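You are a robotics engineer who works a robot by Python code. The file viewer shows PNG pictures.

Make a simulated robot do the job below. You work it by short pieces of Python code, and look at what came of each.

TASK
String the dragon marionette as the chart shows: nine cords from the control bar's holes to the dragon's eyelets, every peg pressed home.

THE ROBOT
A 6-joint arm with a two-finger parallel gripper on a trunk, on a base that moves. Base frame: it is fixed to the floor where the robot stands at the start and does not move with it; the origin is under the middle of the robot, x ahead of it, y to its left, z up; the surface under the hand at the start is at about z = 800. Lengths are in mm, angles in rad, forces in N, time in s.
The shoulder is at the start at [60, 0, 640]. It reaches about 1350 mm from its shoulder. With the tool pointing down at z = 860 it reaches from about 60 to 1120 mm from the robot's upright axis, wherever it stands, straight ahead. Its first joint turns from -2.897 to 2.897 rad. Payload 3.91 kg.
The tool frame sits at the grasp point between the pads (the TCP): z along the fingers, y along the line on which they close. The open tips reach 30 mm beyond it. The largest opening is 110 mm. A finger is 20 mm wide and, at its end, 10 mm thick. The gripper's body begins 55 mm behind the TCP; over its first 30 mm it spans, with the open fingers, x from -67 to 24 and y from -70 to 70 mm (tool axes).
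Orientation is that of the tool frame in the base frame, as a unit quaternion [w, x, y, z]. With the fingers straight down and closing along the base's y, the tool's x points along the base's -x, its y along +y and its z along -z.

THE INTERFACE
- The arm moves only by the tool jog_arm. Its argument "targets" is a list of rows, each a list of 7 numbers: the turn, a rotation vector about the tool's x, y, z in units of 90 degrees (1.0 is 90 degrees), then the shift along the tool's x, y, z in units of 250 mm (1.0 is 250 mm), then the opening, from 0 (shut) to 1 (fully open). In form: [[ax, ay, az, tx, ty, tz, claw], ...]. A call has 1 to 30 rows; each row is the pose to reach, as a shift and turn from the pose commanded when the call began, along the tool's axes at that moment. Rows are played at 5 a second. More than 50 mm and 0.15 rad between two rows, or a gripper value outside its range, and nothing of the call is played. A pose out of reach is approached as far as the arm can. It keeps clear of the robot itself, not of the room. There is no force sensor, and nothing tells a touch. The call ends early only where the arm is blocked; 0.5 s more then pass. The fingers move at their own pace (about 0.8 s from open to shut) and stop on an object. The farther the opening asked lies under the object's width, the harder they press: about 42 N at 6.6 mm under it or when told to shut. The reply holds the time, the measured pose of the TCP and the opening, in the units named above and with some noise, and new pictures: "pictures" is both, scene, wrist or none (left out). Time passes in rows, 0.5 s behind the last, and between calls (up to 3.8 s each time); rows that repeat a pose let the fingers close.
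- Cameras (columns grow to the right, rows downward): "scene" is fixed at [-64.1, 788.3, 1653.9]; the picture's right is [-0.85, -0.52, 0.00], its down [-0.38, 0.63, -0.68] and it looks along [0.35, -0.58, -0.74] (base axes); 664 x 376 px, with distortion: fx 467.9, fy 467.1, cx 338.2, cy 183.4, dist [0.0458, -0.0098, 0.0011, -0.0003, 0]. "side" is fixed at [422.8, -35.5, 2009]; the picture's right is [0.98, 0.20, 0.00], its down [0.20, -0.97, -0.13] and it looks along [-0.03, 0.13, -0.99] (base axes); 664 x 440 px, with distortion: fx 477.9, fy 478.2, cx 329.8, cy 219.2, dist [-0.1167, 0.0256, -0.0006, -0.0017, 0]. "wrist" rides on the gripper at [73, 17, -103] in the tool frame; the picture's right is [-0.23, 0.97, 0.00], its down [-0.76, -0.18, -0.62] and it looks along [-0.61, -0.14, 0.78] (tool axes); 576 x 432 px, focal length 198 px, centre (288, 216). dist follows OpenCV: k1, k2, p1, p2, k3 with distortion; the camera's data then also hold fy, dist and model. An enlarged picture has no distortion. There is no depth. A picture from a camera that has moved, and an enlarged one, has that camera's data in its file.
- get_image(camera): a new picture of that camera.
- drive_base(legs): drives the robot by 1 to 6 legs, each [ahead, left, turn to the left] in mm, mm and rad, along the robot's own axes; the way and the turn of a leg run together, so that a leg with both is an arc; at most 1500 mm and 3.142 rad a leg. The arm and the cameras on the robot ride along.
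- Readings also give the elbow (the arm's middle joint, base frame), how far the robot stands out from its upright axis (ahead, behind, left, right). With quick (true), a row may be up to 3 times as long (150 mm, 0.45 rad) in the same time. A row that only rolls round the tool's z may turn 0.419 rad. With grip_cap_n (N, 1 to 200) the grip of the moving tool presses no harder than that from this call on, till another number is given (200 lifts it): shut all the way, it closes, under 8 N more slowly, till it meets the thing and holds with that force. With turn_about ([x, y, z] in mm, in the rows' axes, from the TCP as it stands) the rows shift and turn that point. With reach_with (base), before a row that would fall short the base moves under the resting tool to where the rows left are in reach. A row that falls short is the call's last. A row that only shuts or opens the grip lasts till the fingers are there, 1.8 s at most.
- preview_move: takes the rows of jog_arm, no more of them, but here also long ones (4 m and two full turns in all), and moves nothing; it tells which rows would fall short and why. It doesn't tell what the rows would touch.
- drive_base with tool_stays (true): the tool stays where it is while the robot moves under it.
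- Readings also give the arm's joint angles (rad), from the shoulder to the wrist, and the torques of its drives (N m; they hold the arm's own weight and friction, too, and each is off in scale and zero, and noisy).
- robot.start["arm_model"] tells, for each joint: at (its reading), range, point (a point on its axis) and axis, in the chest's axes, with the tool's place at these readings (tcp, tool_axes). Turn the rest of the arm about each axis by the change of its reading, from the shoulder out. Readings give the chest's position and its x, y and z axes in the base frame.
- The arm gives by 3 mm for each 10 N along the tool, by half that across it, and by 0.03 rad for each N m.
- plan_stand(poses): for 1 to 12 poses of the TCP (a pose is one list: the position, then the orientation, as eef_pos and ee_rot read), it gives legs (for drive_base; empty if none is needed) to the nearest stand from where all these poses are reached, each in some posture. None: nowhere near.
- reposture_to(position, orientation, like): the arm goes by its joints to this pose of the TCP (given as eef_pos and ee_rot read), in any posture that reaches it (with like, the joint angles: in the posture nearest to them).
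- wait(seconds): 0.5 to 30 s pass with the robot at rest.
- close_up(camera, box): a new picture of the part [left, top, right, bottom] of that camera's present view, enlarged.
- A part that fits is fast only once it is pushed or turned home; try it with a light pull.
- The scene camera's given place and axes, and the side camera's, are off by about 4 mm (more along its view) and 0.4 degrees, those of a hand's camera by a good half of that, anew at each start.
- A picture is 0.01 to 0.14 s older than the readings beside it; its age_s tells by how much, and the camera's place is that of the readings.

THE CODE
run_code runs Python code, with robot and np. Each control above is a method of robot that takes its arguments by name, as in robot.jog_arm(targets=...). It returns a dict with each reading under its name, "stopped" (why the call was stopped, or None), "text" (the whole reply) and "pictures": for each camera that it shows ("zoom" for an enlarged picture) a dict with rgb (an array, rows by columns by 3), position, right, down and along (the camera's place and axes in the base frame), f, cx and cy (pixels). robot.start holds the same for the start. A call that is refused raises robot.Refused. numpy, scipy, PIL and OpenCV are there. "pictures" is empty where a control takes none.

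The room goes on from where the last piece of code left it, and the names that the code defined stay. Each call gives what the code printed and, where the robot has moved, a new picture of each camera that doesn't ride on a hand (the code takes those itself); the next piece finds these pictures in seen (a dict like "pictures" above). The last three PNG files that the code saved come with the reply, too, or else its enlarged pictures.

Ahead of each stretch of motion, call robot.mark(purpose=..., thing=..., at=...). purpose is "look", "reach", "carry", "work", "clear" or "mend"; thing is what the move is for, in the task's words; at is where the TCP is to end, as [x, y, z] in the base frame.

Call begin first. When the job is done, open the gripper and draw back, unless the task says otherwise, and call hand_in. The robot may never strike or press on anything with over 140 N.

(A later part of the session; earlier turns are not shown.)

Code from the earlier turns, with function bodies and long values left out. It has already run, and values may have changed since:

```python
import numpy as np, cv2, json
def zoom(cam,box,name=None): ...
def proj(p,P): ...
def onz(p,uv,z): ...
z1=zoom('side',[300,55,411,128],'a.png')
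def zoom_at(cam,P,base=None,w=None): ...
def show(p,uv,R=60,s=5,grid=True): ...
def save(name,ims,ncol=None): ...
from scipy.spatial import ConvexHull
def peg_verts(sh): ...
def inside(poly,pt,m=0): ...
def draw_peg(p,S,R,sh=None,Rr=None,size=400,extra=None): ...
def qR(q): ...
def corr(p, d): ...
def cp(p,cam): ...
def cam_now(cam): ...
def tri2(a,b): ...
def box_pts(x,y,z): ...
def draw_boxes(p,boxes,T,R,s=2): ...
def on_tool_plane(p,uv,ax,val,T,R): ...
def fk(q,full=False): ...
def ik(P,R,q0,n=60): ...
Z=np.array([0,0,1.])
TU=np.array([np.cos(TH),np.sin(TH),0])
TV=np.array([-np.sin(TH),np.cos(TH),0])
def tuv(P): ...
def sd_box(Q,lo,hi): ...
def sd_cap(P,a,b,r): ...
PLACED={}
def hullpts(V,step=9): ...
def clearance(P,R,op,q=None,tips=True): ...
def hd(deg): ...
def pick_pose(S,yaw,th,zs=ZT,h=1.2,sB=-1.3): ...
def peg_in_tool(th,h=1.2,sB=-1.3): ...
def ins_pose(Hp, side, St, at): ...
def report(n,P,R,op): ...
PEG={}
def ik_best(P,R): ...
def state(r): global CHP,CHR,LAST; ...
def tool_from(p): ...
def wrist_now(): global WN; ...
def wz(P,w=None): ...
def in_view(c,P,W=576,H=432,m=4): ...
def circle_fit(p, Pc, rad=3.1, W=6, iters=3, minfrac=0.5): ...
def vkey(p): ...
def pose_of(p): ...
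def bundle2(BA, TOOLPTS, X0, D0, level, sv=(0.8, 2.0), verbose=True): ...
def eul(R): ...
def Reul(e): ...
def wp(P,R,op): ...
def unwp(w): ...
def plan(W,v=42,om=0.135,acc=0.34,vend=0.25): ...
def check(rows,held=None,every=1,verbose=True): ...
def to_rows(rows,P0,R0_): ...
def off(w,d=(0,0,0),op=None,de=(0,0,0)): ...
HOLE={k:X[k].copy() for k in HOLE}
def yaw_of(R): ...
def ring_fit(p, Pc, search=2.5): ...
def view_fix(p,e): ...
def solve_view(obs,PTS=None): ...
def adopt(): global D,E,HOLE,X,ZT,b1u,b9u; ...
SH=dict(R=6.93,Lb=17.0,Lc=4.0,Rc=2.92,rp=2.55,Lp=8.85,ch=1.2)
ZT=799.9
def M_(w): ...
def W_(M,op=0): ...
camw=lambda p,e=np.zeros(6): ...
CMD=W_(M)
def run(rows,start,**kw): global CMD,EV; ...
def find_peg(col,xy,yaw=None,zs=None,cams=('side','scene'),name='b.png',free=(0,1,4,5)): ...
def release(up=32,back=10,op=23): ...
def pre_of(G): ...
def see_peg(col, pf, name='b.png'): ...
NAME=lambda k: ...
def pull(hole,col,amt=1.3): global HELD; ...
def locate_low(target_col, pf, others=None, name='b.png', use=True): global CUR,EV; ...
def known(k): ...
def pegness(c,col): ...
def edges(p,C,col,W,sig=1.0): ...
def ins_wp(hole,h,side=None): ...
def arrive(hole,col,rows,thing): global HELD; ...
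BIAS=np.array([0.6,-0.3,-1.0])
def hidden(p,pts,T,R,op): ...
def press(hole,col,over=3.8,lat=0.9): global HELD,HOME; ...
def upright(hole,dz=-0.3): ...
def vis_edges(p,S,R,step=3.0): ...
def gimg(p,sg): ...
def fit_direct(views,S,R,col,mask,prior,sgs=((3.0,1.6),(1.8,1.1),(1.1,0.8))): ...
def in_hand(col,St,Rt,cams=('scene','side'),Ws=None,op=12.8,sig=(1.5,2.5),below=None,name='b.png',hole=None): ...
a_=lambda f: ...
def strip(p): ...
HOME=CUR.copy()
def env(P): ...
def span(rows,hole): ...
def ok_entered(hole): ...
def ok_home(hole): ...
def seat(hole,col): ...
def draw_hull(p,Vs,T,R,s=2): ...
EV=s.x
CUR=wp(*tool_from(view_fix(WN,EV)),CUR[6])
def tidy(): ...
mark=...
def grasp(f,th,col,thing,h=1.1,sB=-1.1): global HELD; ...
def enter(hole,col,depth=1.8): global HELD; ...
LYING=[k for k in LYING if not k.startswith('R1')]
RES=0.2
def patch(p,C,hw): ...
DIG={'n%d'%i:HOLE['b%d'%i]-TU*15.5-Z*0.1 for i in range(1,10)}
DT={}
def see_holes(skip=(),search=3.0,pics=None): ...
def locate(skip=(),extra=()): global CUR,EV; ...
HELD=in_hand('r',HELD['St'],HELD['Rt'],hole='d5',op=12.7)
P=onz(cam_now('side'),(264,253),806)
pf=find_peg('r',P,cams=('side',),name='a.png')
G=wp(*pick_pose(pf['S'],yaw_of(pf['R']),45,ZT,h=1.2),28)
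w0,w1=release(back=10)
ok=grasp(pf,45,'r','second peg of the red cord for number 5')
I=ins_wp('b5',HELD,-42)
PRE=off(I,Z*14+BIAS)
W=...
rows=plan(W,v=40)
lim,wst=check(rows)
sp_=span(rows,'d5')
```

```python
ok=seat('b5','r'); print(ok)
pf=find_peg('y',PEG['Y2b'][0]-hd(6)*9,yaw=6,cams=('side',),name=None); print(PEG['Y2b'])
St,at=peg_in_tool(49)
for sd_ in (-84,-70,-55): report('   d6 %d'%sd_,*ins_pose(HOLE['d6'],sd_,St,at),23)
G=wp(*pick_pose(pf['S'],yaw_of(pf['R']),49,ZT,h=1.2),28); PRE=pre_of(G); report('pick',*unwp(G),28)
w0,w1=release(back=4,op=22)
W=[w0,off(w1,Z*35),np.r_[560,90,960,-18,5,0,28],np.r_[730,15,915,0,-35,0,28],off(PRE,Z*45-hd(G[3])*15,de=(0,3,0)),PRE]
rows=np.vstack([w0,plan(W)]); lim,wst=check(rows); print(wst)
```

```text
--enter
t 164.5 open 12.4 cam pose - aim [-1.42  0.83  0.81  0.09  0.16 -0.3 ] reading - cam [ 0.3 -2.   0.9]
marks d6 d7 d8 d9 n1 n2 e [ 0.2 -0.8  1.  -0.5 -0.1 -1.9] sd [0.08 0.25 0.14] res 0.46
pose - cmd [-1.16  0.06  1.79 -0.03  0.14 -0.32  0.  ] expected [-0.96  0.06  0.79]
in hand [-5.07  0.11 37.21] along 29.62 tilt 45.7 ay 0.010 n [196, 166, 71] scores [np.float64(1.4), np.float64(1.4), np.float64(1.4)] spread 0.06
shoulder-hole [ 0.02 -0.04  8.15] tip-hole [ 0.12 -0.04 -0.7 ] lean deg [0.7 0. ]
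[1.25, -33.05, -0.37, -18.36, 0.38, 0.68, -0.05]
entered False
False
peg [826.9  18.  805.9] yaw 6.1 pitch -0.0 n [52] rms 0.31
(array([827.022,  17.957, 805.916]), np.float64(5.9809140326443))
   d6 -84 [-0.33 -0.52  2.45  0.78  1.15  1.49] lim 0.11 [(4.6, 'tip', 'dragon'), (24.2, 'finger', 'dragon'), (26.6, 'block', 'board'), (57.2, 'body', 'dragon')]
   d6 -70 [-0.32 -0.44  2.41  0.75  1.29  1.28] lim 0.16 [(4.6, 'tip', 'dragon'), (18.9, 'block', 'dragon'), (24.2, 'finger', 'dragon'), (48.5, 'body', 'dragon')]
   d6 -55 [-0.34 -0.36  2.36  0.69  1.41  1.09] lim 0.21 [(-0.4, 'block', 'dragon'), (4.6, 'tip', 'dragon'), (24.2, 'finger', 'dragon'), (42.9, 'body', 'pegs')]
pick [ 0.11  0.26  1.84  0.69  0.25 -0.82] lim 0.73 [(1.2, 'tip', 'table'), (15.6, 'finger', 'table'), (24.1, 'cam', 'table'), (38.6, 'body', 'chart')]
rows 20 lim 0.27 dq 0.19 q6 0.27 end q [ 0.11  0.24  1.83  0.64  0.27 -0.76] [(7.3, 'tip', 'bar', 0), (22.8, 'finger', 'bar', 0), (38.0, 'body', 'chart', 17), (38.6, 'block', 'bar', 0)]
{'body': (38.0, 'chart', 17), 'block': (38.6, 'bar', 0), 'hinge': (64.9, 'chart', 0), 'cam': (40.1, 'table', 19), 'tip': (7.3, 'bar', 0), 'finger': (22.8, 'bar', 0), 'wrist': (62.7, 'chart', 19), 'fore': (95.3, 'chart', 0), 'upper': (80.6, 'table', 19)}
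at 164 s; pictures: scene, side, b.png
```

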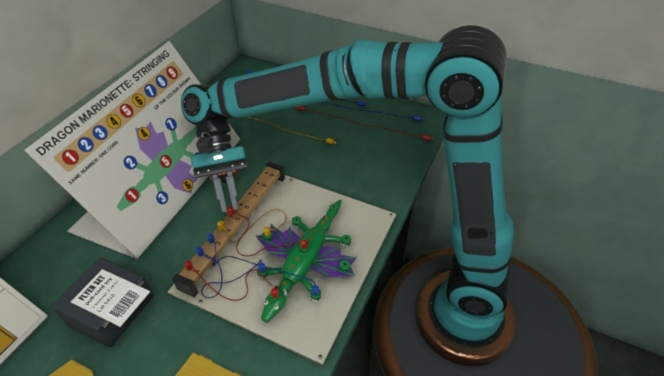

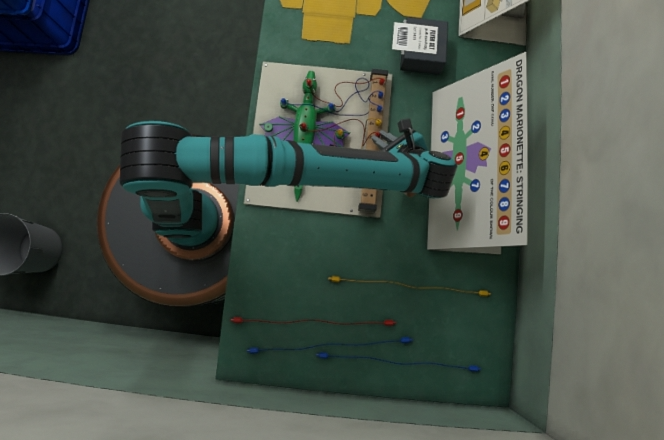

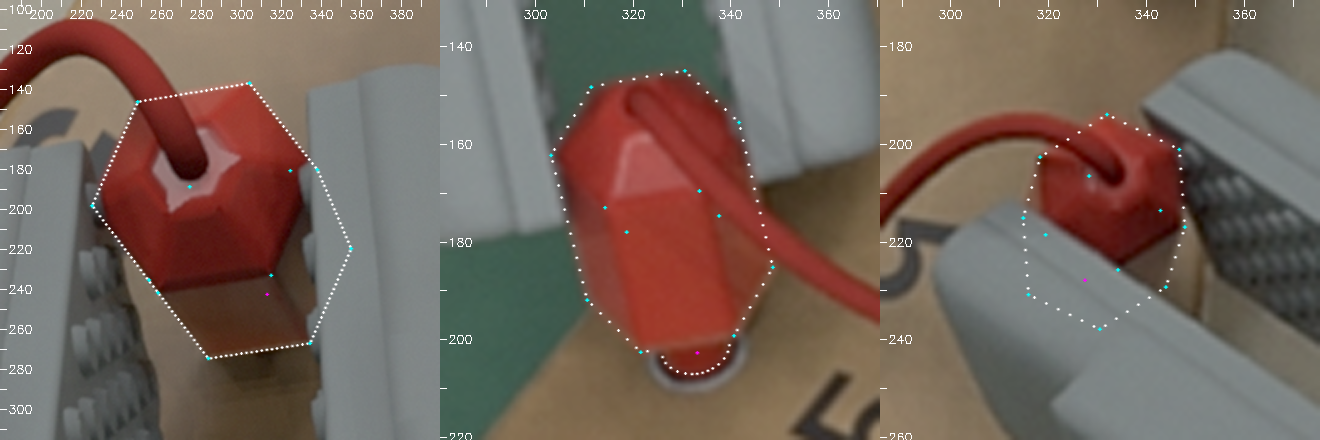

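```python
def ok_entered(hole):
    t=HELD['tip']-HOLE[hole]; lean=np.degrees(np.linalg.norm(HELD['R'][:2,2])); d=np.linalg.norm(t[:2])
    good=((d<0.75 and t[2]<-0.7) or (d<0.35 and t[2]<0.5)) and lean<5; print('entered',good); return good
press('b5','r',over=4.2)
if ok_home('b5'):
    pull('b5','r')
    if ok_home('b5') and (CUR-HOME)[2]<0.35: PLACED['b5']='r'
print(PLACED)
```

```text
shift [0.11 0.04 0.  ]
t 165.4 open 12.4 cam pose - aim [-2.45  0.69  5.56  0.06  0.62 -0.53] reading - cam [ 0.9 -0.  -0.7]
marks d6 d7 d8 d9 n1 n2 e [ 1.4 -0.6 -0.1 -0.5  0.  -1.3] sd [0.08 0.23 0.13] res 0.40
pose - cmd [-1.02  0.08  5.5  -0.04  0.61 -0.56  0.  ]
in hand [-5.06 -0.03 37.29] along 29.71 tilt 45.6 ay 0.001 n [195, 165, 72] scores [np.float64(1.37), np.float64(1.37), np.float64(1.37)] spread 0.01
shoulder-hole [ 0.09 -0.02 -0.31] tip-hole [ 0.06 -0.03 -9.16] lean deg [-0.2 -0.1]
[0.75, -26.73, -0.36, -15.06, -0.73, -1.17, -0.06]
home True
t 166.2 open 12.4 cam pose - aim [-2.67  0.34 -3.08 -0.37 -0.15 -0.5 ] reading - cam [1.1 0.4 1.1]
marks d6 d7 d8 d9 n1 n2 e [ 1.6 -0.1  1.8  1.4 -0.2  0.8] sd [0.08 0.23 0.13] res 0.42
pose - cmd [-1.08  0.21 -1.29 -0.26 -0.11 -0.41  0.  ] rise [-0.06  0.13  0.01]
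in hand [-5.04 -0.07 37.28] along 29.72 tilt 45.5 ay -0.003 n [196, 162, 71] scores [np.float64(1.36), np.float64(1.36), np.float64(1.36)] spread 0.02
shoulder-hole [ 0.04  0.05 -0.25] tip-hole [ 0.07 -0.05 -9.1 ] lean deg [ 0.2 -0.6]
[-0.79, -32.7, -0.22, -19.44, 1.41, 1.02, -0.03]
home True
{'d4': 'y', 'b4': 'y', 'd2': 'b', 'b2': 'b', 'd3': 'b', 'b3': 'b', 'b1': 'r', 'd1': 'r', 'd5': 'r', 'b5': 'r'}
at 166 s; pictures: scene, side, b.png
```

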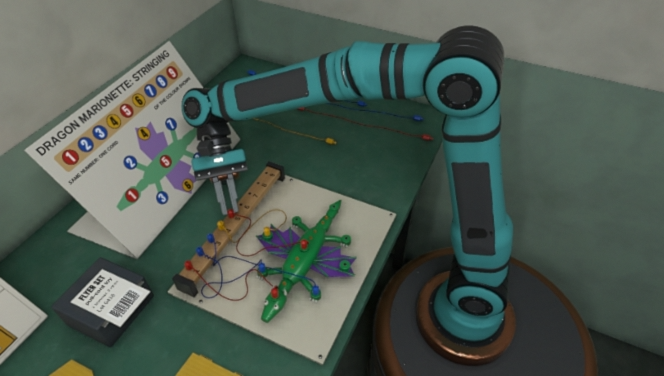

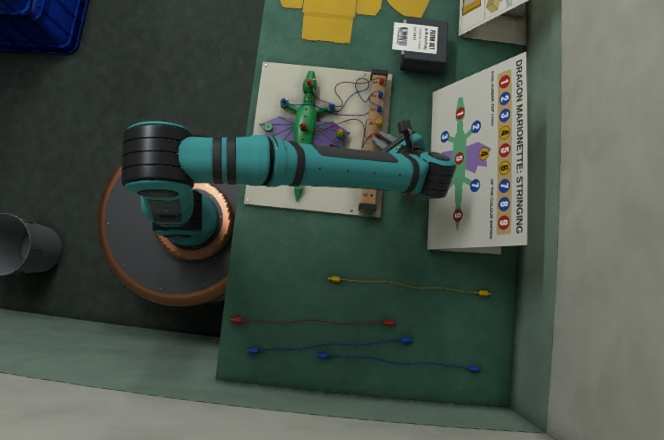

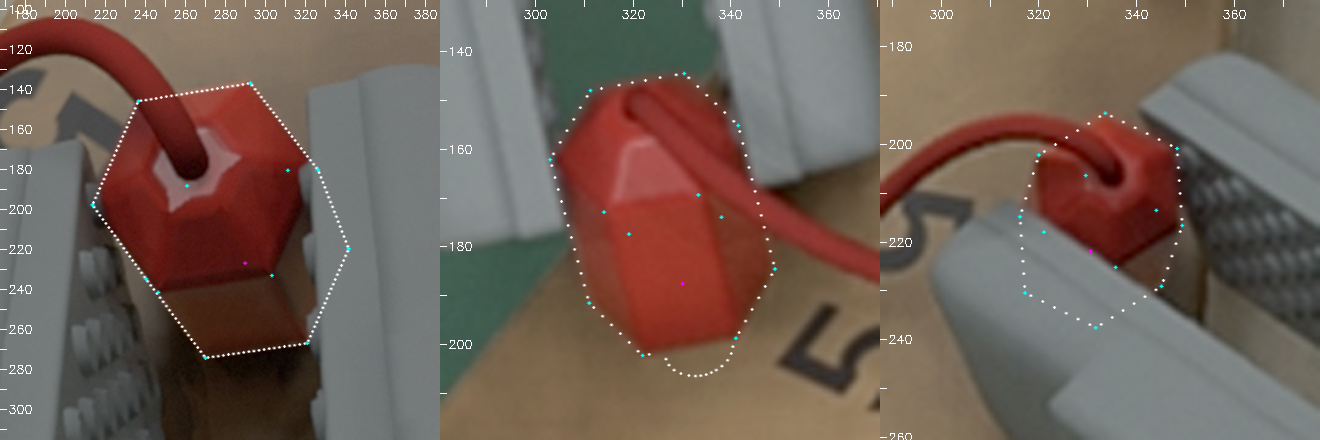

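```python
w0,w1=release(back=4,op=22)
W=[w0,off(w1,Z*35),np.r_[560,90,960,-18,5,0,28],np.r_[730,15,915,0,-35,0,28],off(PRE,Z*45-hd(G[3])*15,de=(0,3,0)),PRE]
rows=np.vstack([w0,plan(W)]); lim,wst=check(rows)
if lim>0.05:
    mark('reach','peg of the yellow cord for number 6',PRE); r=run(rows,CMD); f=locate_low('y',pf)
```

```text
rows 20 lim 0.27 dq 0.19 q6 0.27 end q [ 0.11  0.24  1.83  0.64  0.27 -0.76] [(2.0, 'tip', 'bar', 0), (15.0, 'finger', 'pegs', 0), (36.4, 'block', 'table', 0), (38.0, 'body', 'chart', 17)]
t 171.8 open 27.5 cam pose - aim [-1.23 -1.56  0.87 -0.24  0.1   0.26] reading - cam [ 0.9 -0.9  1.1]
used ['t', 'B4b'] e0 [0.5 0.3 0.3] e [ 0.7 -0.7  0.2 -0.4 -0.7  0.2] res [-0.3  0.1  0.1 -0.3]
seen - map [-1.82 -0.01  0.62] yaw 6.1 n 121 rms 0.09 pose - cmd [-0.5 -2.3  1.1 -0.2  0.1  0.2  0. ]
at 172 s; pictures: scene, side, b.png
```

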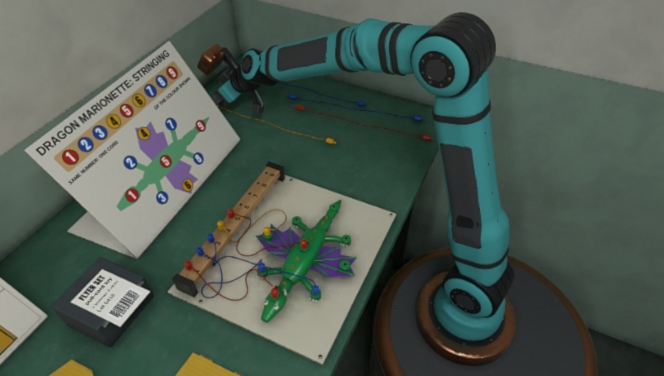

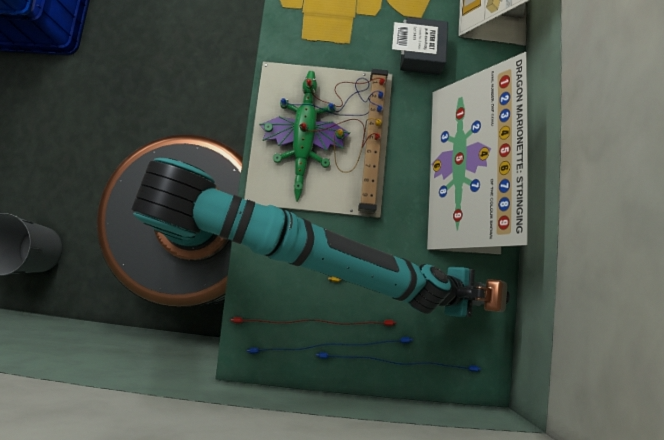

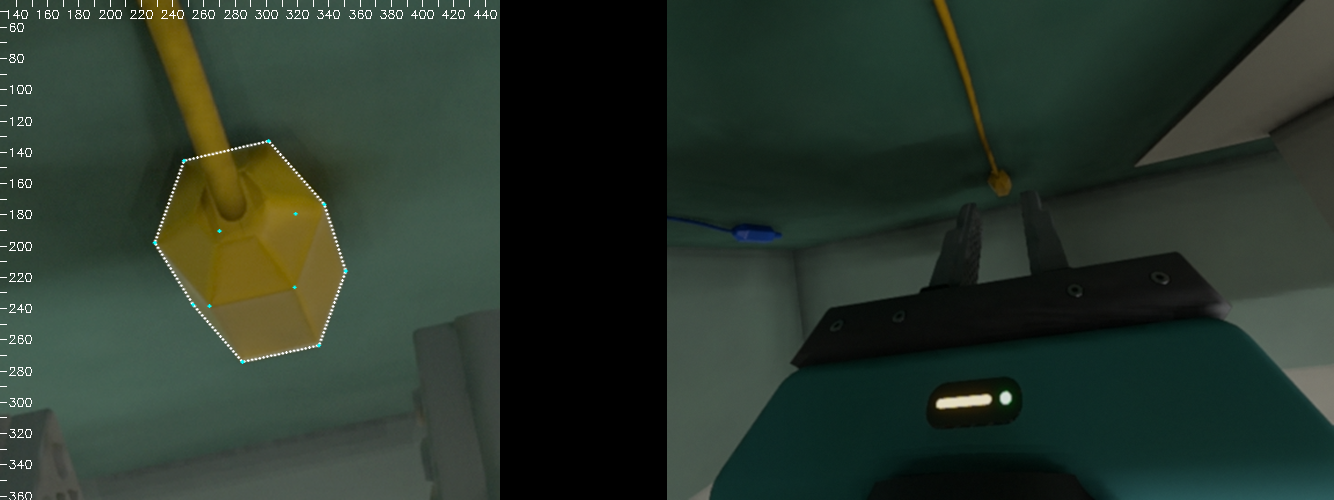

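```python
ok=grasp(pf,49,'y','peg of the yellow cord for number 6'); LYING=[k for k in LYING if not k.startswith('Y2')]
I=ins_wp('d6',HELD,-80); PRE=off(I,Z*14.5+BIAS); report('ins',*unwp(I),23)
W=[CMD,off(CMD,Z*75-hd(CMD[3])*45,de=(0,6,0)),np.r_[560,10,990,-12,-20,0,0],np.r_[340,130,985,-50,18,0,0],np.r_[212,290,930,-78,38,0,0],off(PRE,Z*42),PRE]
rows=plan(W,v=36); lim,wst=check(rows)
if ok and lim>0.05 and min(v[0] for v in wst.values())>8: arrive('d6','y',rows,'yellow cord to eyelet 6')
```

```text
t 173.7 open 12.5 cam pose - aim [-1.37  0.39  1.7  -0.07  0.03  0.2 ] reading - cam [ 0.9 -0.2 -1.9]
in hand [-3.67 -0.02 36.84] along 30.20 tilt 41.0 ay 0.005 n [196] scores [np.float64(1.38), np.float64(1.38)] spread 0.12
planned [-3.03  0.   37.52] finger corner to shoulder 1.0 tip past the axis 5.8
ins [-0.33 -0.49  2.44  0.77  1.19  1.43] lim 0.12 [(4.1, 'tip', 'dragon'), (23.5, 'finger', 'dragon'), (26.3, 'block', 'board'), (53.6, 'body', 'dragon')]
rows 27 lim 0.15 dq 0.16 q6 0.27 end q [-0.33 -0.5   2.42  0.76  1.21  1.45] [(9.9, 'tip', 'table', 0), (24.6, 'finger', 'table', 0), (34.9, 'cam', 'table', 0), (36.5, 'body', 'chart', 2)]
t 180.0 open 12.5 cam pose - aim [-2.85  0.04  2.62 -0.14 -0.13 -0.33] reading - cam [-0.9 -0.7 -0.6]
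marks d7 e [-0.2 -0.5 -0.1 -0.2  0.2 -0.5] sd [0.66 0.43 0.83] res 0.03
pose - cmd [-3.05 -0.46  2.53 -0.18 -0.14 -0.34  0.  ]
in hand [-4.1  -0.04 37.69] along 31.15 tilt 41.0 ay 0.010 n [195, 149] scores [np.float64(1.52), np.float64(1.52)] spread 0.01
shoulder-hole [-2.45 -0.53 15.11] tip-hole [-2.4  -0.54  6.26] lean deg [ 0.3 -0. ]
[0.73, 5.71, -0.07, -19.58, 0.81, 0.14, -0.02]
at 180 s; pictures: scene, side, b.png, a.png
```

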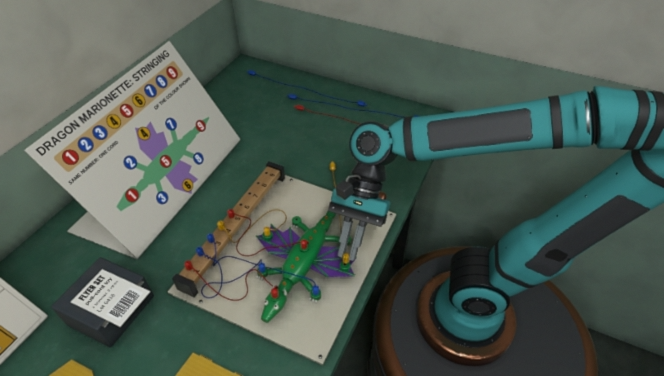

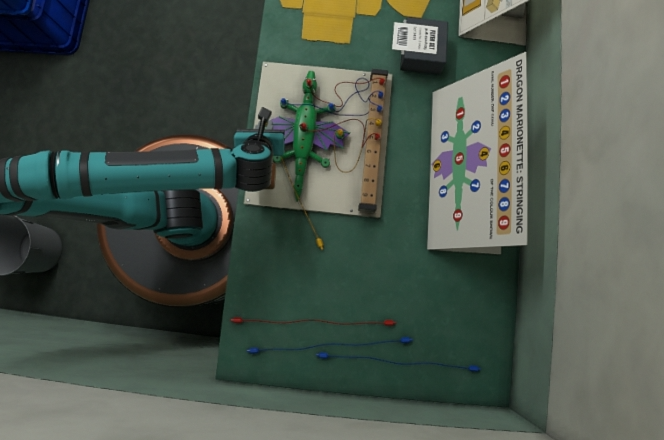

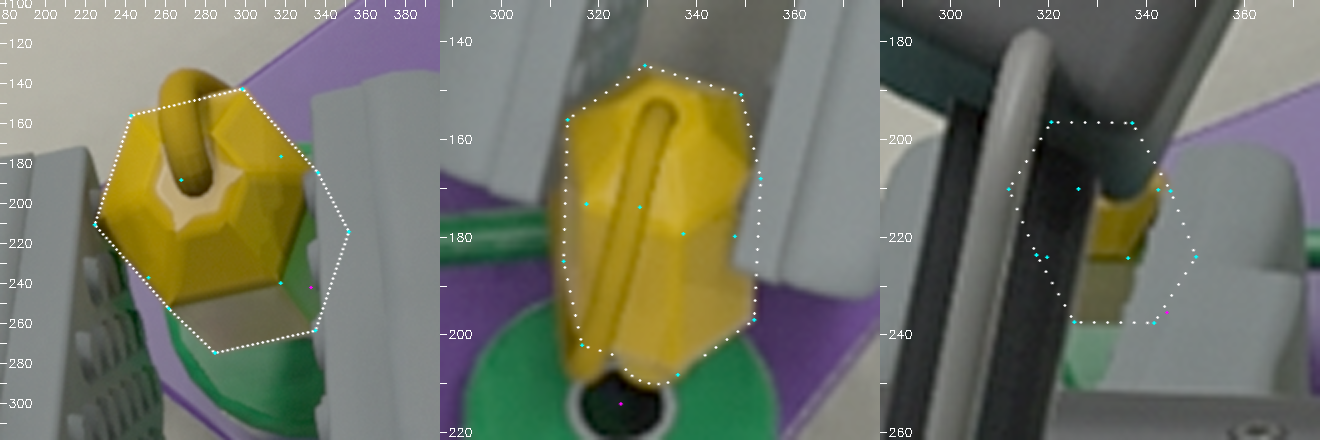

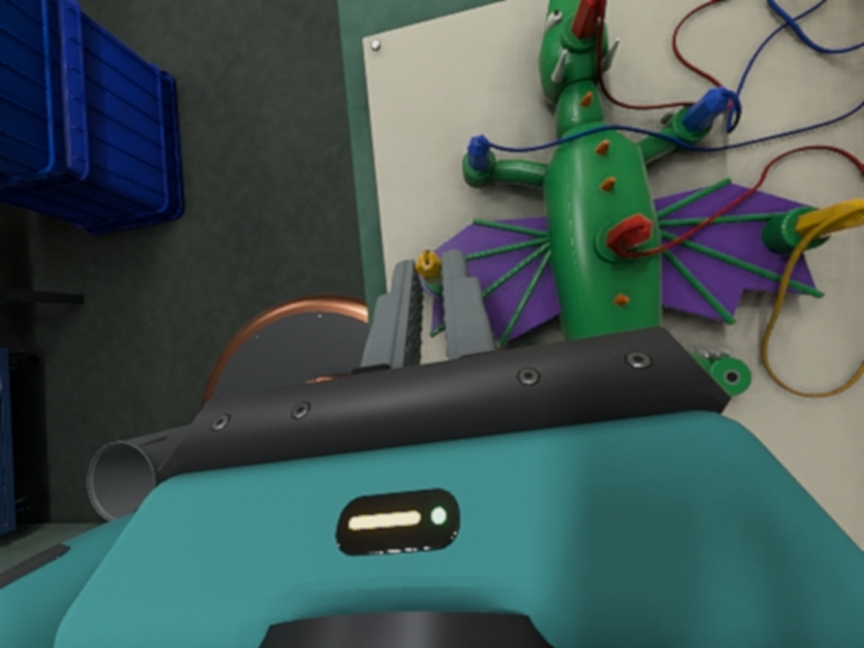

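```python
z=cp(zoom_at('scene',HOLE['d6']+Z*15,cam_now('scene')),'scene'); a=show(z,proj(z,HOLE['d6']+Z*15),70,5)
z=cp(view_fix(wz(HOLE['d6']),EV),'wrist'); b=show(z,proj(z,HOLE['d6']),175,2)
save('a.png',[a,b])
z=zoom('scene',[290,150,410,290]); save('c.png',cv2.resize(np.clip((z['rgb']/255.)**0.7*255,0,255).astype(np.uint8),None,fx=2,fy=2,interpolation=cv2.INTER_CUBIC))
```

```text
at 180 s; pictures: a.png, c.png
```

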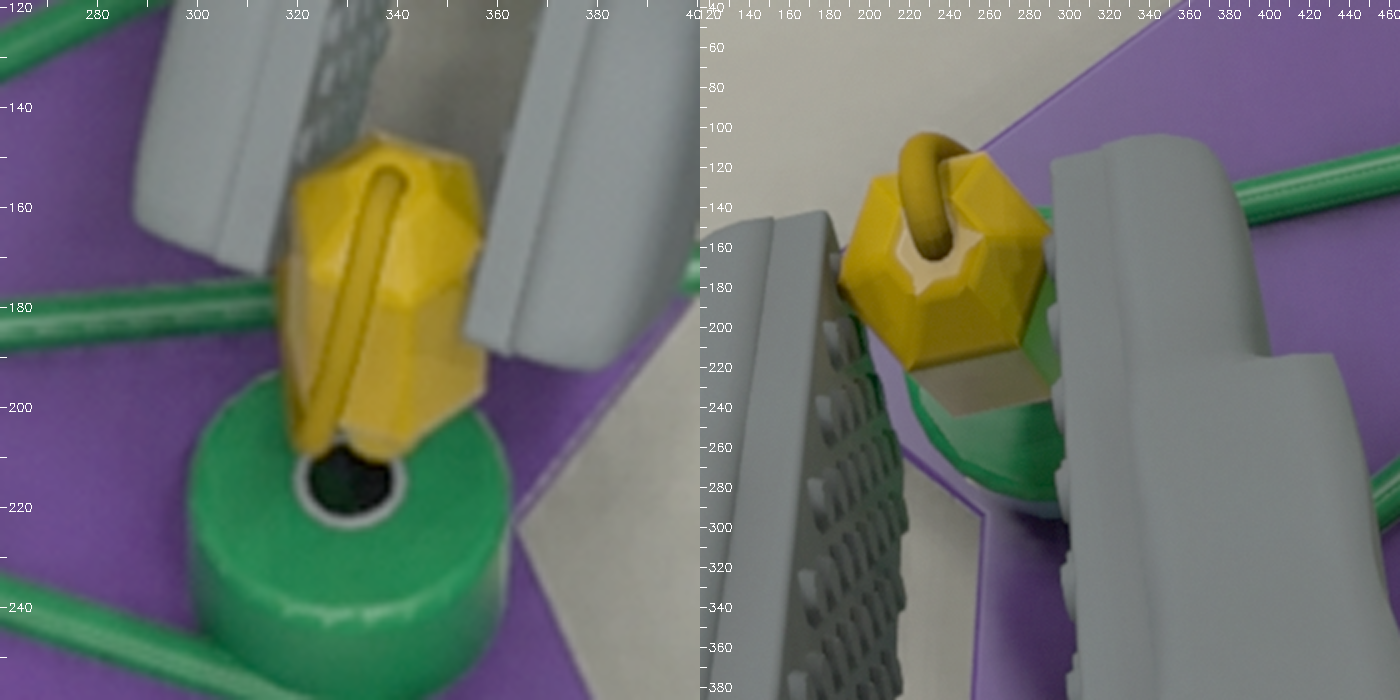

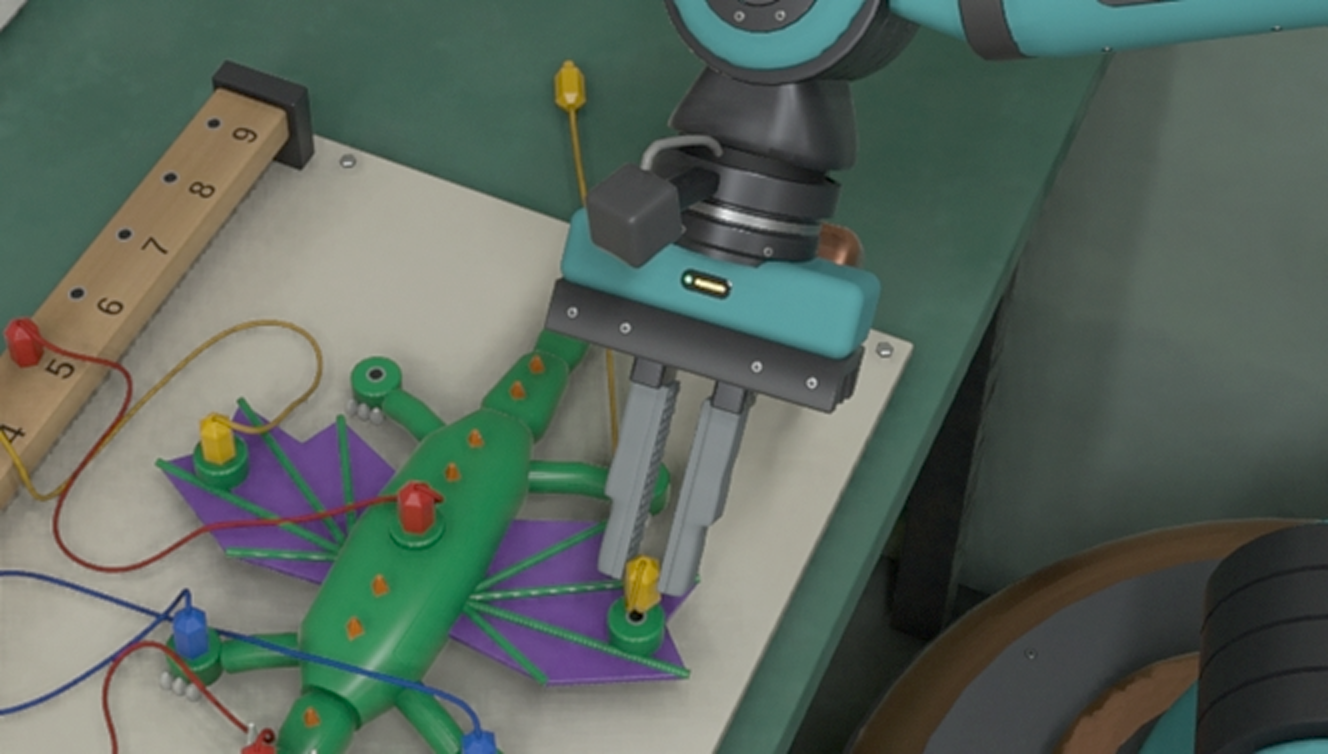

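```python
tidy()
for sd_ in (-105,-115,-125): report('d6 %d'%sd_,*unwp(ins_wp('d6',HELD,sd_)),23)
I=ins_wp('d6',HELD,-118); PRE=off(I,Z*13.5+[1.2,0,-1.4]); e_=np.array(PRE[3:])
W=[CMD,off(CMD,[0,22,14],de=(-18,0,0)),off(PRE,[30,30,12]),off(PRE,[24,0,3]),PRE]
rows=plan(W,v=16); lim,wst=check(rows); print(rows[:,:4].round())
```

```text
d6 -105 [-0.44 -0.62  2.51  0.71  0.89  1.91] lim 0.06 [(4.6, 'tip', 'dragon'), (24.4, 'finger', 'dragon'), (27.3, 'block', 'board'), (69.1, 'body', 'dragon')]
d6 -115 [-0.53 -0.66  2.52  0.58  0.75  2.21] lim 0.04 [(4.6, 'tip', 'dragon'), (24.4, 'finger', 'dragon'), (27.3, 'block', 'board'), (72.5, 'body', 'dragon')]
d6 -125 [-0.65 -0.69  2.53  0.34  0.64  2.62] lim 0.03 [(4.6, 'tip', 'dragon'), (24.4, 'finger', 'dragon'), (30.6, 'block', 'board'), (76.4, 'body', 'dragon')]
rows 10 lim 0.06 dq 0.19 q6 0.72 end q [-0.56 -0.68  2.51  0.51  0.74  2.34] [(14.0, 'tip', 'dragon', 9), (33.0, 'finger', 'dragon', 8), (39.4, 'block', 'board', 9), (68.5, 'body', 'dragon', 0)]
[[ 196.  321.  859.  -83.]
 [ 197.  327.  862.  -88.]
 [ 200.  335.  867.  -95.]
 [ 205.  341.  869. -102.]
 [ 215.  345.  870. -110.]
 [ 225.  340.  867. -117.]
 [ 222.  326.  862. -118.]
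 [ 210.  319.  859. -118.]
 [ 202.  318.  857. -118.]
 [ 198.  318.  857. -118.]]
at 180 s; pictures: none, as the robot has not moved
```

```python
I=ins_wp('d6',HELD,-112); PRE=off(I,Z*13.5+[1.2,0,-1.4])
W=[CMD,off(CMD,[0,22,14],de=(-16,0,0)),off(PRE,[32,30,12]),off(PRE,[26,0,3]),PRE]
rows=plan(W,v=16); lim,wst=check(rows)
print(robot.preview_move(targets=to_rows(np.vstack([rows,off(I,Z*-6)]),*unwp(CMD)))['text'])
_m=mark; mark=lambda p,t,w:_m('mend',t,w); arrive('d6','y',rows,'yellow cord number 6, out from under its peg'); mark=_m
z=cp(zoom_at('scene',HOLE['d6']+Z*15,cam_now('scene')),'scene'); a=show(z,proj(z,HOLE['d6']+Z*15),100,3.5)
z=cp(view_fix(wz(HOLE['d6']),EV),'wrist'); b=show(z,proj(z,HOLE['d6']),200,1.75)
save('c.png',[a,b])
```

```text
rows 10 lim 0.07 dq 0.16 q6 0.79 end q [-0.49 -0.66  2.5   0.61  0.81  2.13] [(14.0, 'tip', 'dragon', 9), (33.1, 'finger', 'dragon', 7), (39.4, 'block', 'board', 9), (68.4, 'body', 'dragon', 0)]
every row is in reach
t 182.4 open 12.5 cam pose - aim [-1.72  0.17  1.25 -0.26  0.02 -0.26] reading - cam [1.3 0.3 0.5]
marks d7 d9 e [ 1.  -0.5  0.2  0.  -0.7 -0.8] sd [0.28 0.37 0.45] res 0.10
pose - cmd [-0.71 -0.37  1.43 -0.27  0.04 -0.21  0.  ]
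in hand [-4.21 -0.13 37.42] along 30.77 tilt 41.6 ay 0.002 n [194, 123, 29] scores [np.float64(1.59), np.float64(1.59)] spread 0.06
shoulder-hole [ 0.36 -0.59 13.67] tip-hole [ 0.32 -0.68  4.82] lean deg [-0.3 -0.5]
[-0.21, 11.78, -0.48, -20.45, 0.63, -0.15, -0.01]
at 182 s; pictures: scene, side, b.png, a.png, c.png
```

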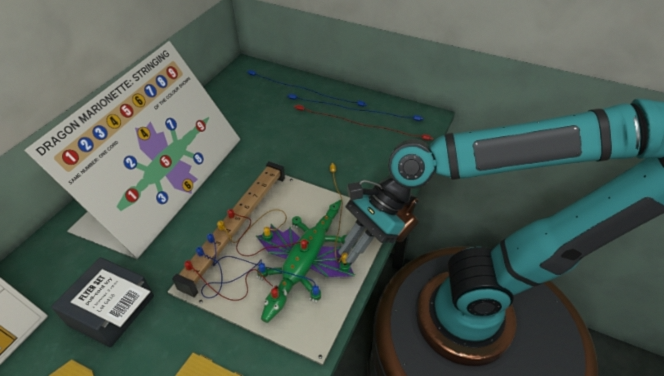

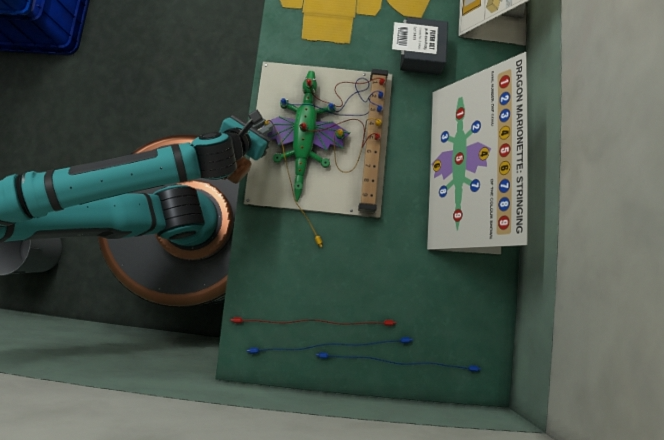

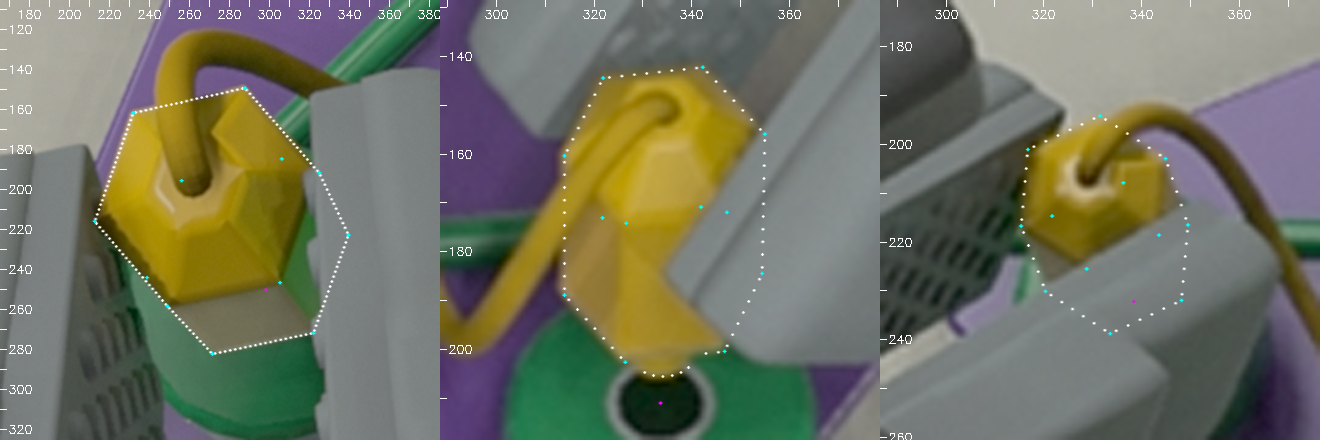

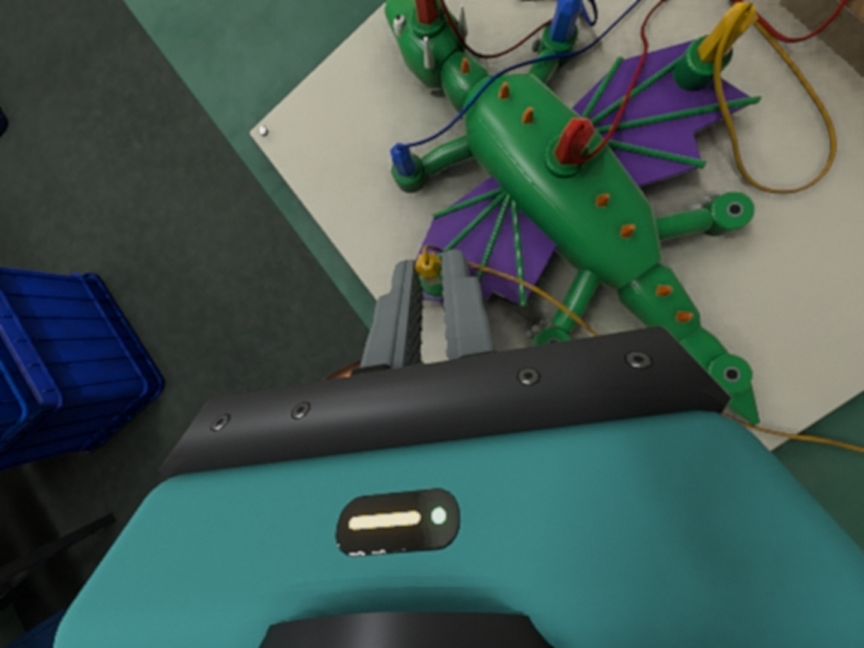

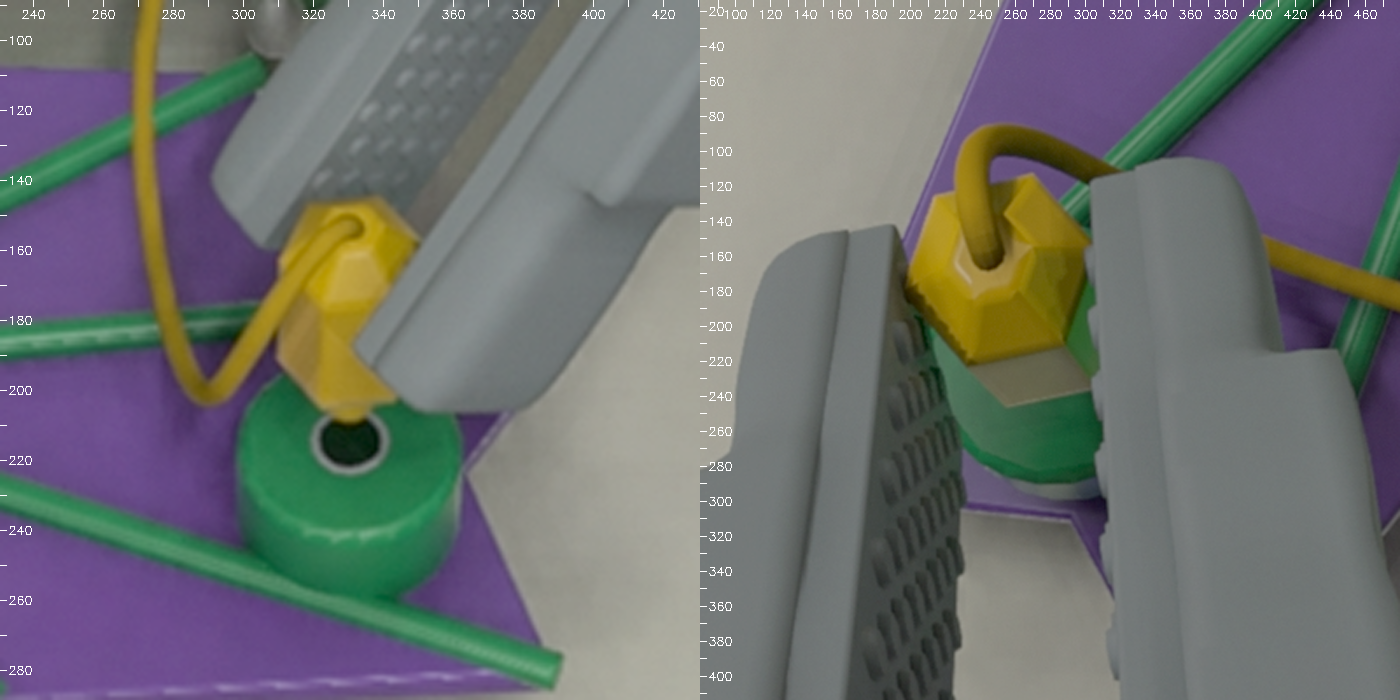

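```python
ok=seat('d6','y'); print(ok)
P=onz(cam_now('side'),(319,242),806); pf=find_peg('y',P,cams=('side',),name='a.png')
for th in (41,44,47): report('pick %d'%th,*pick_pose(pf['S'],yaw_of(pf['R']),th,ZT),28)
```

```text
--enter
t 183.1 open 12.5 cam pose - aim [-1.   -0.79  2.06  0.23 -0.08  0.13] reading - cam [-0.7  0.3  1. ]
marks d7 d9 e [-0.4 -0.7  0.  -0.7  0.4 -0.1] sd [0.26 0.36 0.44] res 0.06
pose - cmd [-1.36 -1.53  2.07  0.22 -0.13  0.12  0.  ] expected [-0.61  0.12  1.23]
in hand [-4.14 -0.14 37.25] along 30.57 tilt 41.7 ay 0.001 n [197, 118, 32] scores [np.float64(1.62), np.float64(1.62), np.float64(1.62)] spread 0.01
shoulder-hole [-0.78 -1.72  8.06] tip-hole [-0.76 -1.77 -0.79] lean deg [ 0.1 -0.3]
[0.01, 12.9, -0.48, -18.7, 0.08, -0.18, 0.05]
entered False
False
peg [386.2  55.4 805.9] yaw -54.9 pitch -0.0 n [59] rms 0.11
pick 41 [-0.33 -0.3   2.4  -0.84  1.01  1.75] lim 0.16 [(1.2, 'tip', 'table'), (14.8, 'cam', 'spikes'), (17.8, 'finger', 'table'), (48.1, 'body', 'board')]
pick 44 [-0.36 -0.3   2.42 -0.91  1.02  1.81] lim 0.15 [(1.2, 'tip', 'table'), (6.5, 'cam', 'spikes'), (17.0, 'finger', 'table'), (44.5, 'body', 'board')]
pick 47 [-0.38 -0.29  2.43 -0.97  1.04  1.87] lim 0.14 [(-1.0, 'cam', 'dragon'), (1.2, 'tip', 'table'), (16.2, 'finger', 'table'), (40.8, 'body', 'board')]
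at 183 s; pictures: scene, side, b.png, a.png
```

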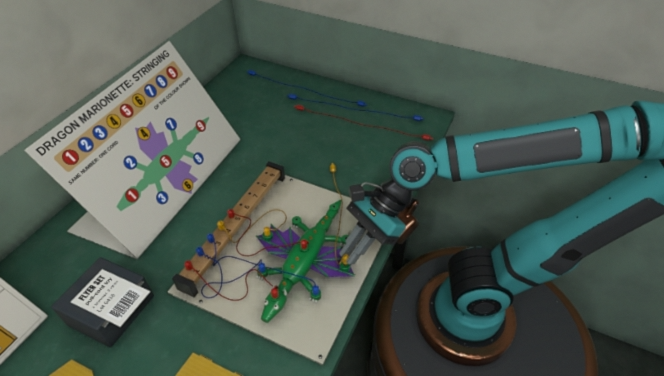

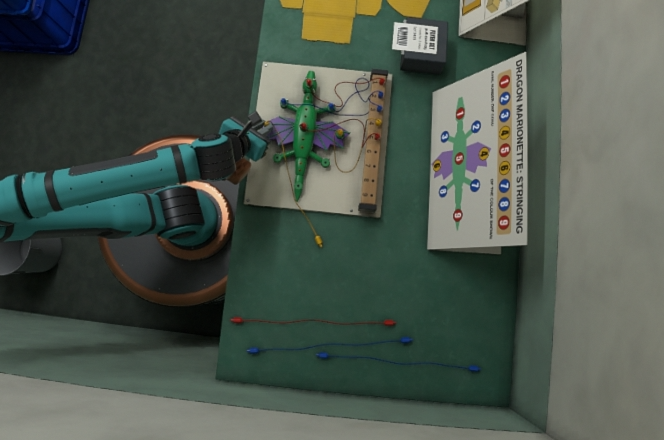

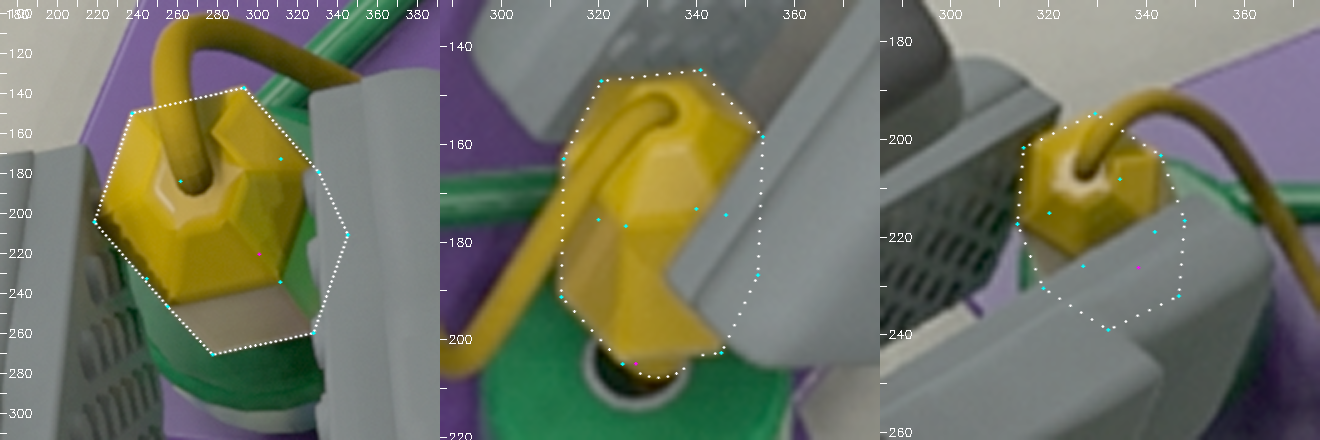

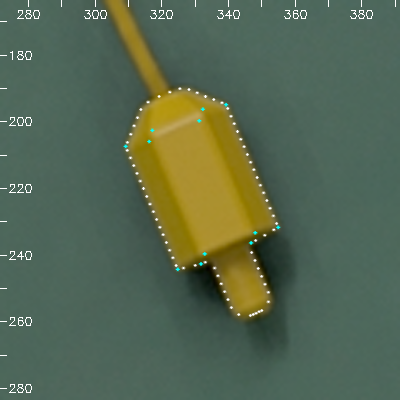

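```python
def nudge(hole,col,gain=0.9,down=1.3):
    global HELD
    c=-(HELD['tip']-HOLE[hole])*gain; c[2]=0; A=off(CMD,c-Z*down)
    mark('work','peg into '+NAME(hole),A); r=run(np.array([off(CMD,c+Z*0.9),A]),CMD)
    locate((hole,)); print('pose - cmd',np.round(CUR-CMD,2))
    HELD=in_hand(col,HELD['St'],HELD['Rt'],hole=hole,below=HOLE[hole][2],op=r['opening']+0.3); print(r['joint torques'])
def finish(hole,col):
    if not ok_entered(hole): return False
    print('--press'); press(hole,col,over=4.2)
    if not ok_home(hole): return False
    print('--pull'); pull(hole,col)
    good=ok_home(hole) and (CUR-HOME)[2]<0.6
    if good: PLACED[hole]=col
    return good
def seat(hole,col):
    print('--enter'); enter(hole,col); return finish(hole,col)
nudge('d6','y'); print(finish('d6','y'))
```

```text
t 184.0 open 12.5 cam pose - aim [-2.37 -1.62  0.92  0.23 -0.09  0.31] reading - cam [-0.2 -0.4  2.1]
marks d7 d9 e [ 0.3 -0.9  0.9 -0.7 -0.7 -0.4] sd [0.26 0.37 0.46] res 0.06
pose - cmd [-2.08 -2.54  1.81  0.25 -0.11  0.38  0.  ]
in hand [-3.33  0.05 37.34] along 31.37 tilt 38.3 ay 0.007 n [195, 117, 35] scores [np.float64(1.61), np.float64(1.61), np.float64(1.61)] spread 0.13
shoulder-hole [-0.38 -0.59  6.97] tip-hole [-0.08 -0.18 -1.87] lean deg [1.9 2.7]
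[-1.12, 13.98, -0.35, -18.6, 0.61, 0.32, -0.03]
entered True
--press
shift [0.7  1.04 0.  ]
t 185.0 open 12.5 cam pose - aim [-2.38 -3.38  5.98  0.23  0.15  0.33] reading - cam [-0.2  1.3 -0.1]
marks d7 d9 e [-0.2  0.2  0.   1.  -0.7 -1.3] sd [0.25 0.36 0.44] res 0.13
pose - cmd [-2.53 -3.15  6.02  0.17  0.22  0.35  0.  ]
in hand [-3.63 -0.16 37.5 ] along 31.39 tilt 39.1 ay -0.002 n [192, 119, 37] scores [np.float64(1.6), np.float64(1.6), np.float64(1.6)] spread 0.04
shoulder-hole [-0.36 -0.16 -0.06] tip-hole [-0.16  0.21 -8.9 ] lean deg [1.2 2.4]
[-0.49, 17.95, -0.13, -11.02, -0.53, 1.24, -0.03]
home True
--pull
t 185.6 open 12.5 cam pose - aim [-2.71 -2.64 -1.01  0.06 -0.64  0.22] reading - cam [ 0.3  0.7 -0.4]
marks d7 d9 e [ 0.3 -0.2 -0.2 -0.1  0.2  0.1] sd [0.24 0.35 0.43] res 0.05
pose - cmd [-2.39 -2.83 -1.17  0.06 -0.65  0.21  0.  ] rise [0.14 0.32 0.13]
in hand [-3.53 -0.19 37.27] along 31.14 tilt 39.1 ay -0.005 n [194, 118, 32] scores [np.float64(1.6), np.float64(1.6), np.float64(1.6)] spread 0.02
shoulder-hole [-0.3   0.04  0.32] tip-hole [-0.2   0.3  -8.52] lean deg [0.7 1.7]
[-1.13, 11.83, 0.04, -24.59, 2.05, -0.73, -0.21]
home False
False
at 186 s; pictures: scene, side, b.png
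```

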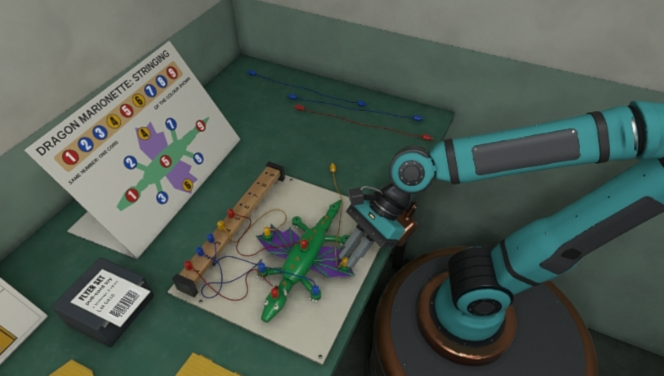

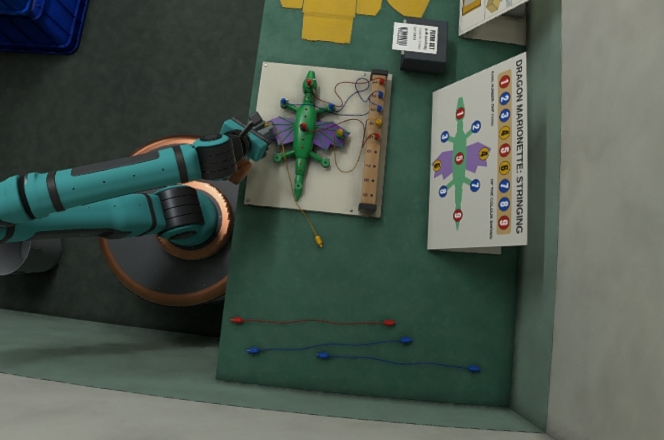

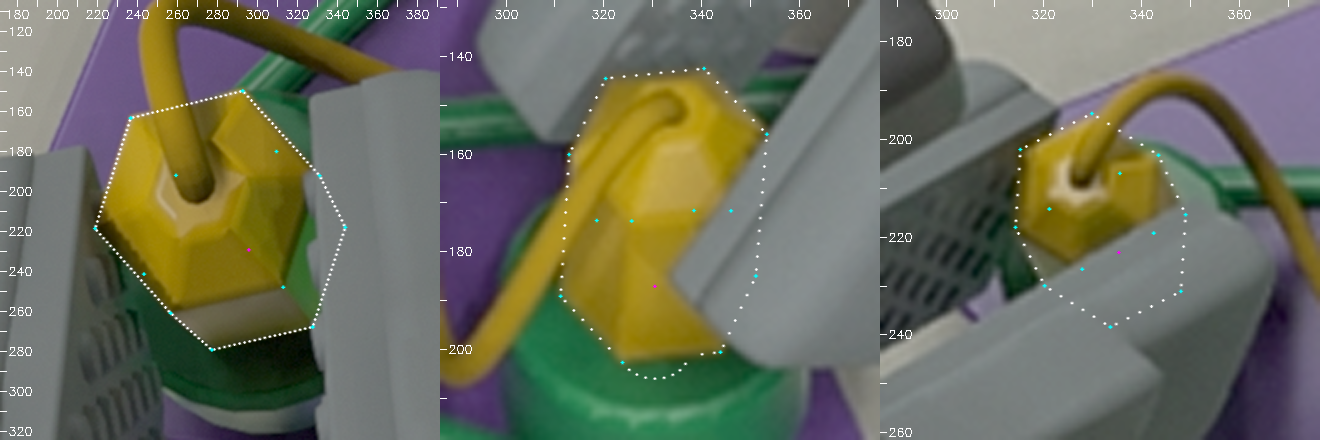

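```python
def seated(hole,col,cams=('scene','side'),ims=None,hand=True):
    Hp=HOLE[hole]; views=[cp(zoom_at(c,Hp+Z*8,cam_now(c)),c) for c in cams]; T,R=unwp(CUR); V=peg_verts(SH); best=None
    for roll in range(0,60,12):
        R0_=np.c_[hd(roll),np.cross(-Z,hd(roll)),-Z]; S0=Hp-Z*0.2
        def mask(p,C):
            P=S0+(V[C[:,0].astype(int)]*(1-C[:,2:3])+V[C[:,1].astype(int)]*C[:,2:3])@R0_.T
            return (C[:,0]<18)&~hidden(p,P,T,R,LAST['opening']+0.5)
        def prior(S2,R2): m=S2+R2[:,2]*4-Hp; return np.r_[m[:2]/0.08,R2[:2,2]/0.03,m[2]*0.01]
        try: f=fit_direct(views,S0,R0_,col,mask,prior,sgs=((1.6,1.6),(1.1,1.1),(.8,.8)))
        except Exception as ex: continue
        if best is None or f['score']>best['score']: best=f
    f=best; print(hole,col,'shoulder',np.round(f['S']-Hp,2),'lean',np.round(np.degrees(f['R'][:2,2]),1),'n',f['ns'],'score %.2f'%f['score'])
    if ims is not None: ims+=[draw_peg(p,f['S'],f['R'],Rr=40,size=240) for p in views]
    return f
ims=[]
for k,c in (('d6','y'),('d4','y'),('b4','y'),('b1','r'),('b5','r'),('d5','r')): seated(k,c,ims=ims)
save('a.png',ims,6)
```

```text
d6 y shoulder [-0.09 -0.24 -0.63] lean [0.5 2.6] n [115, 30] score 1.56
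d4 y shoulder [ 0.07  0.02 -0.18] lean [ 0.1 -0.7] n [138, 118] score 1.70
b4 y shoulder [-0.03 -0.13  0.17] lean [-1.   0.1] n [174, 113] score 1.35
b1 r shoulder [ 0.    0.   -0.08] lean [-0.4  0.1] n [186, 111] score 1.41
b5 r shoulder [-0.04  0.01 -0.34] lean [ 0.1 -0.4] n [169, 115] score 1.41
d5 r shoulder [-0.06 -0.18 -0.28] lean [0.5 1.7] n [178, 128] score 1.47
at 186 s; pictures: a.png
```

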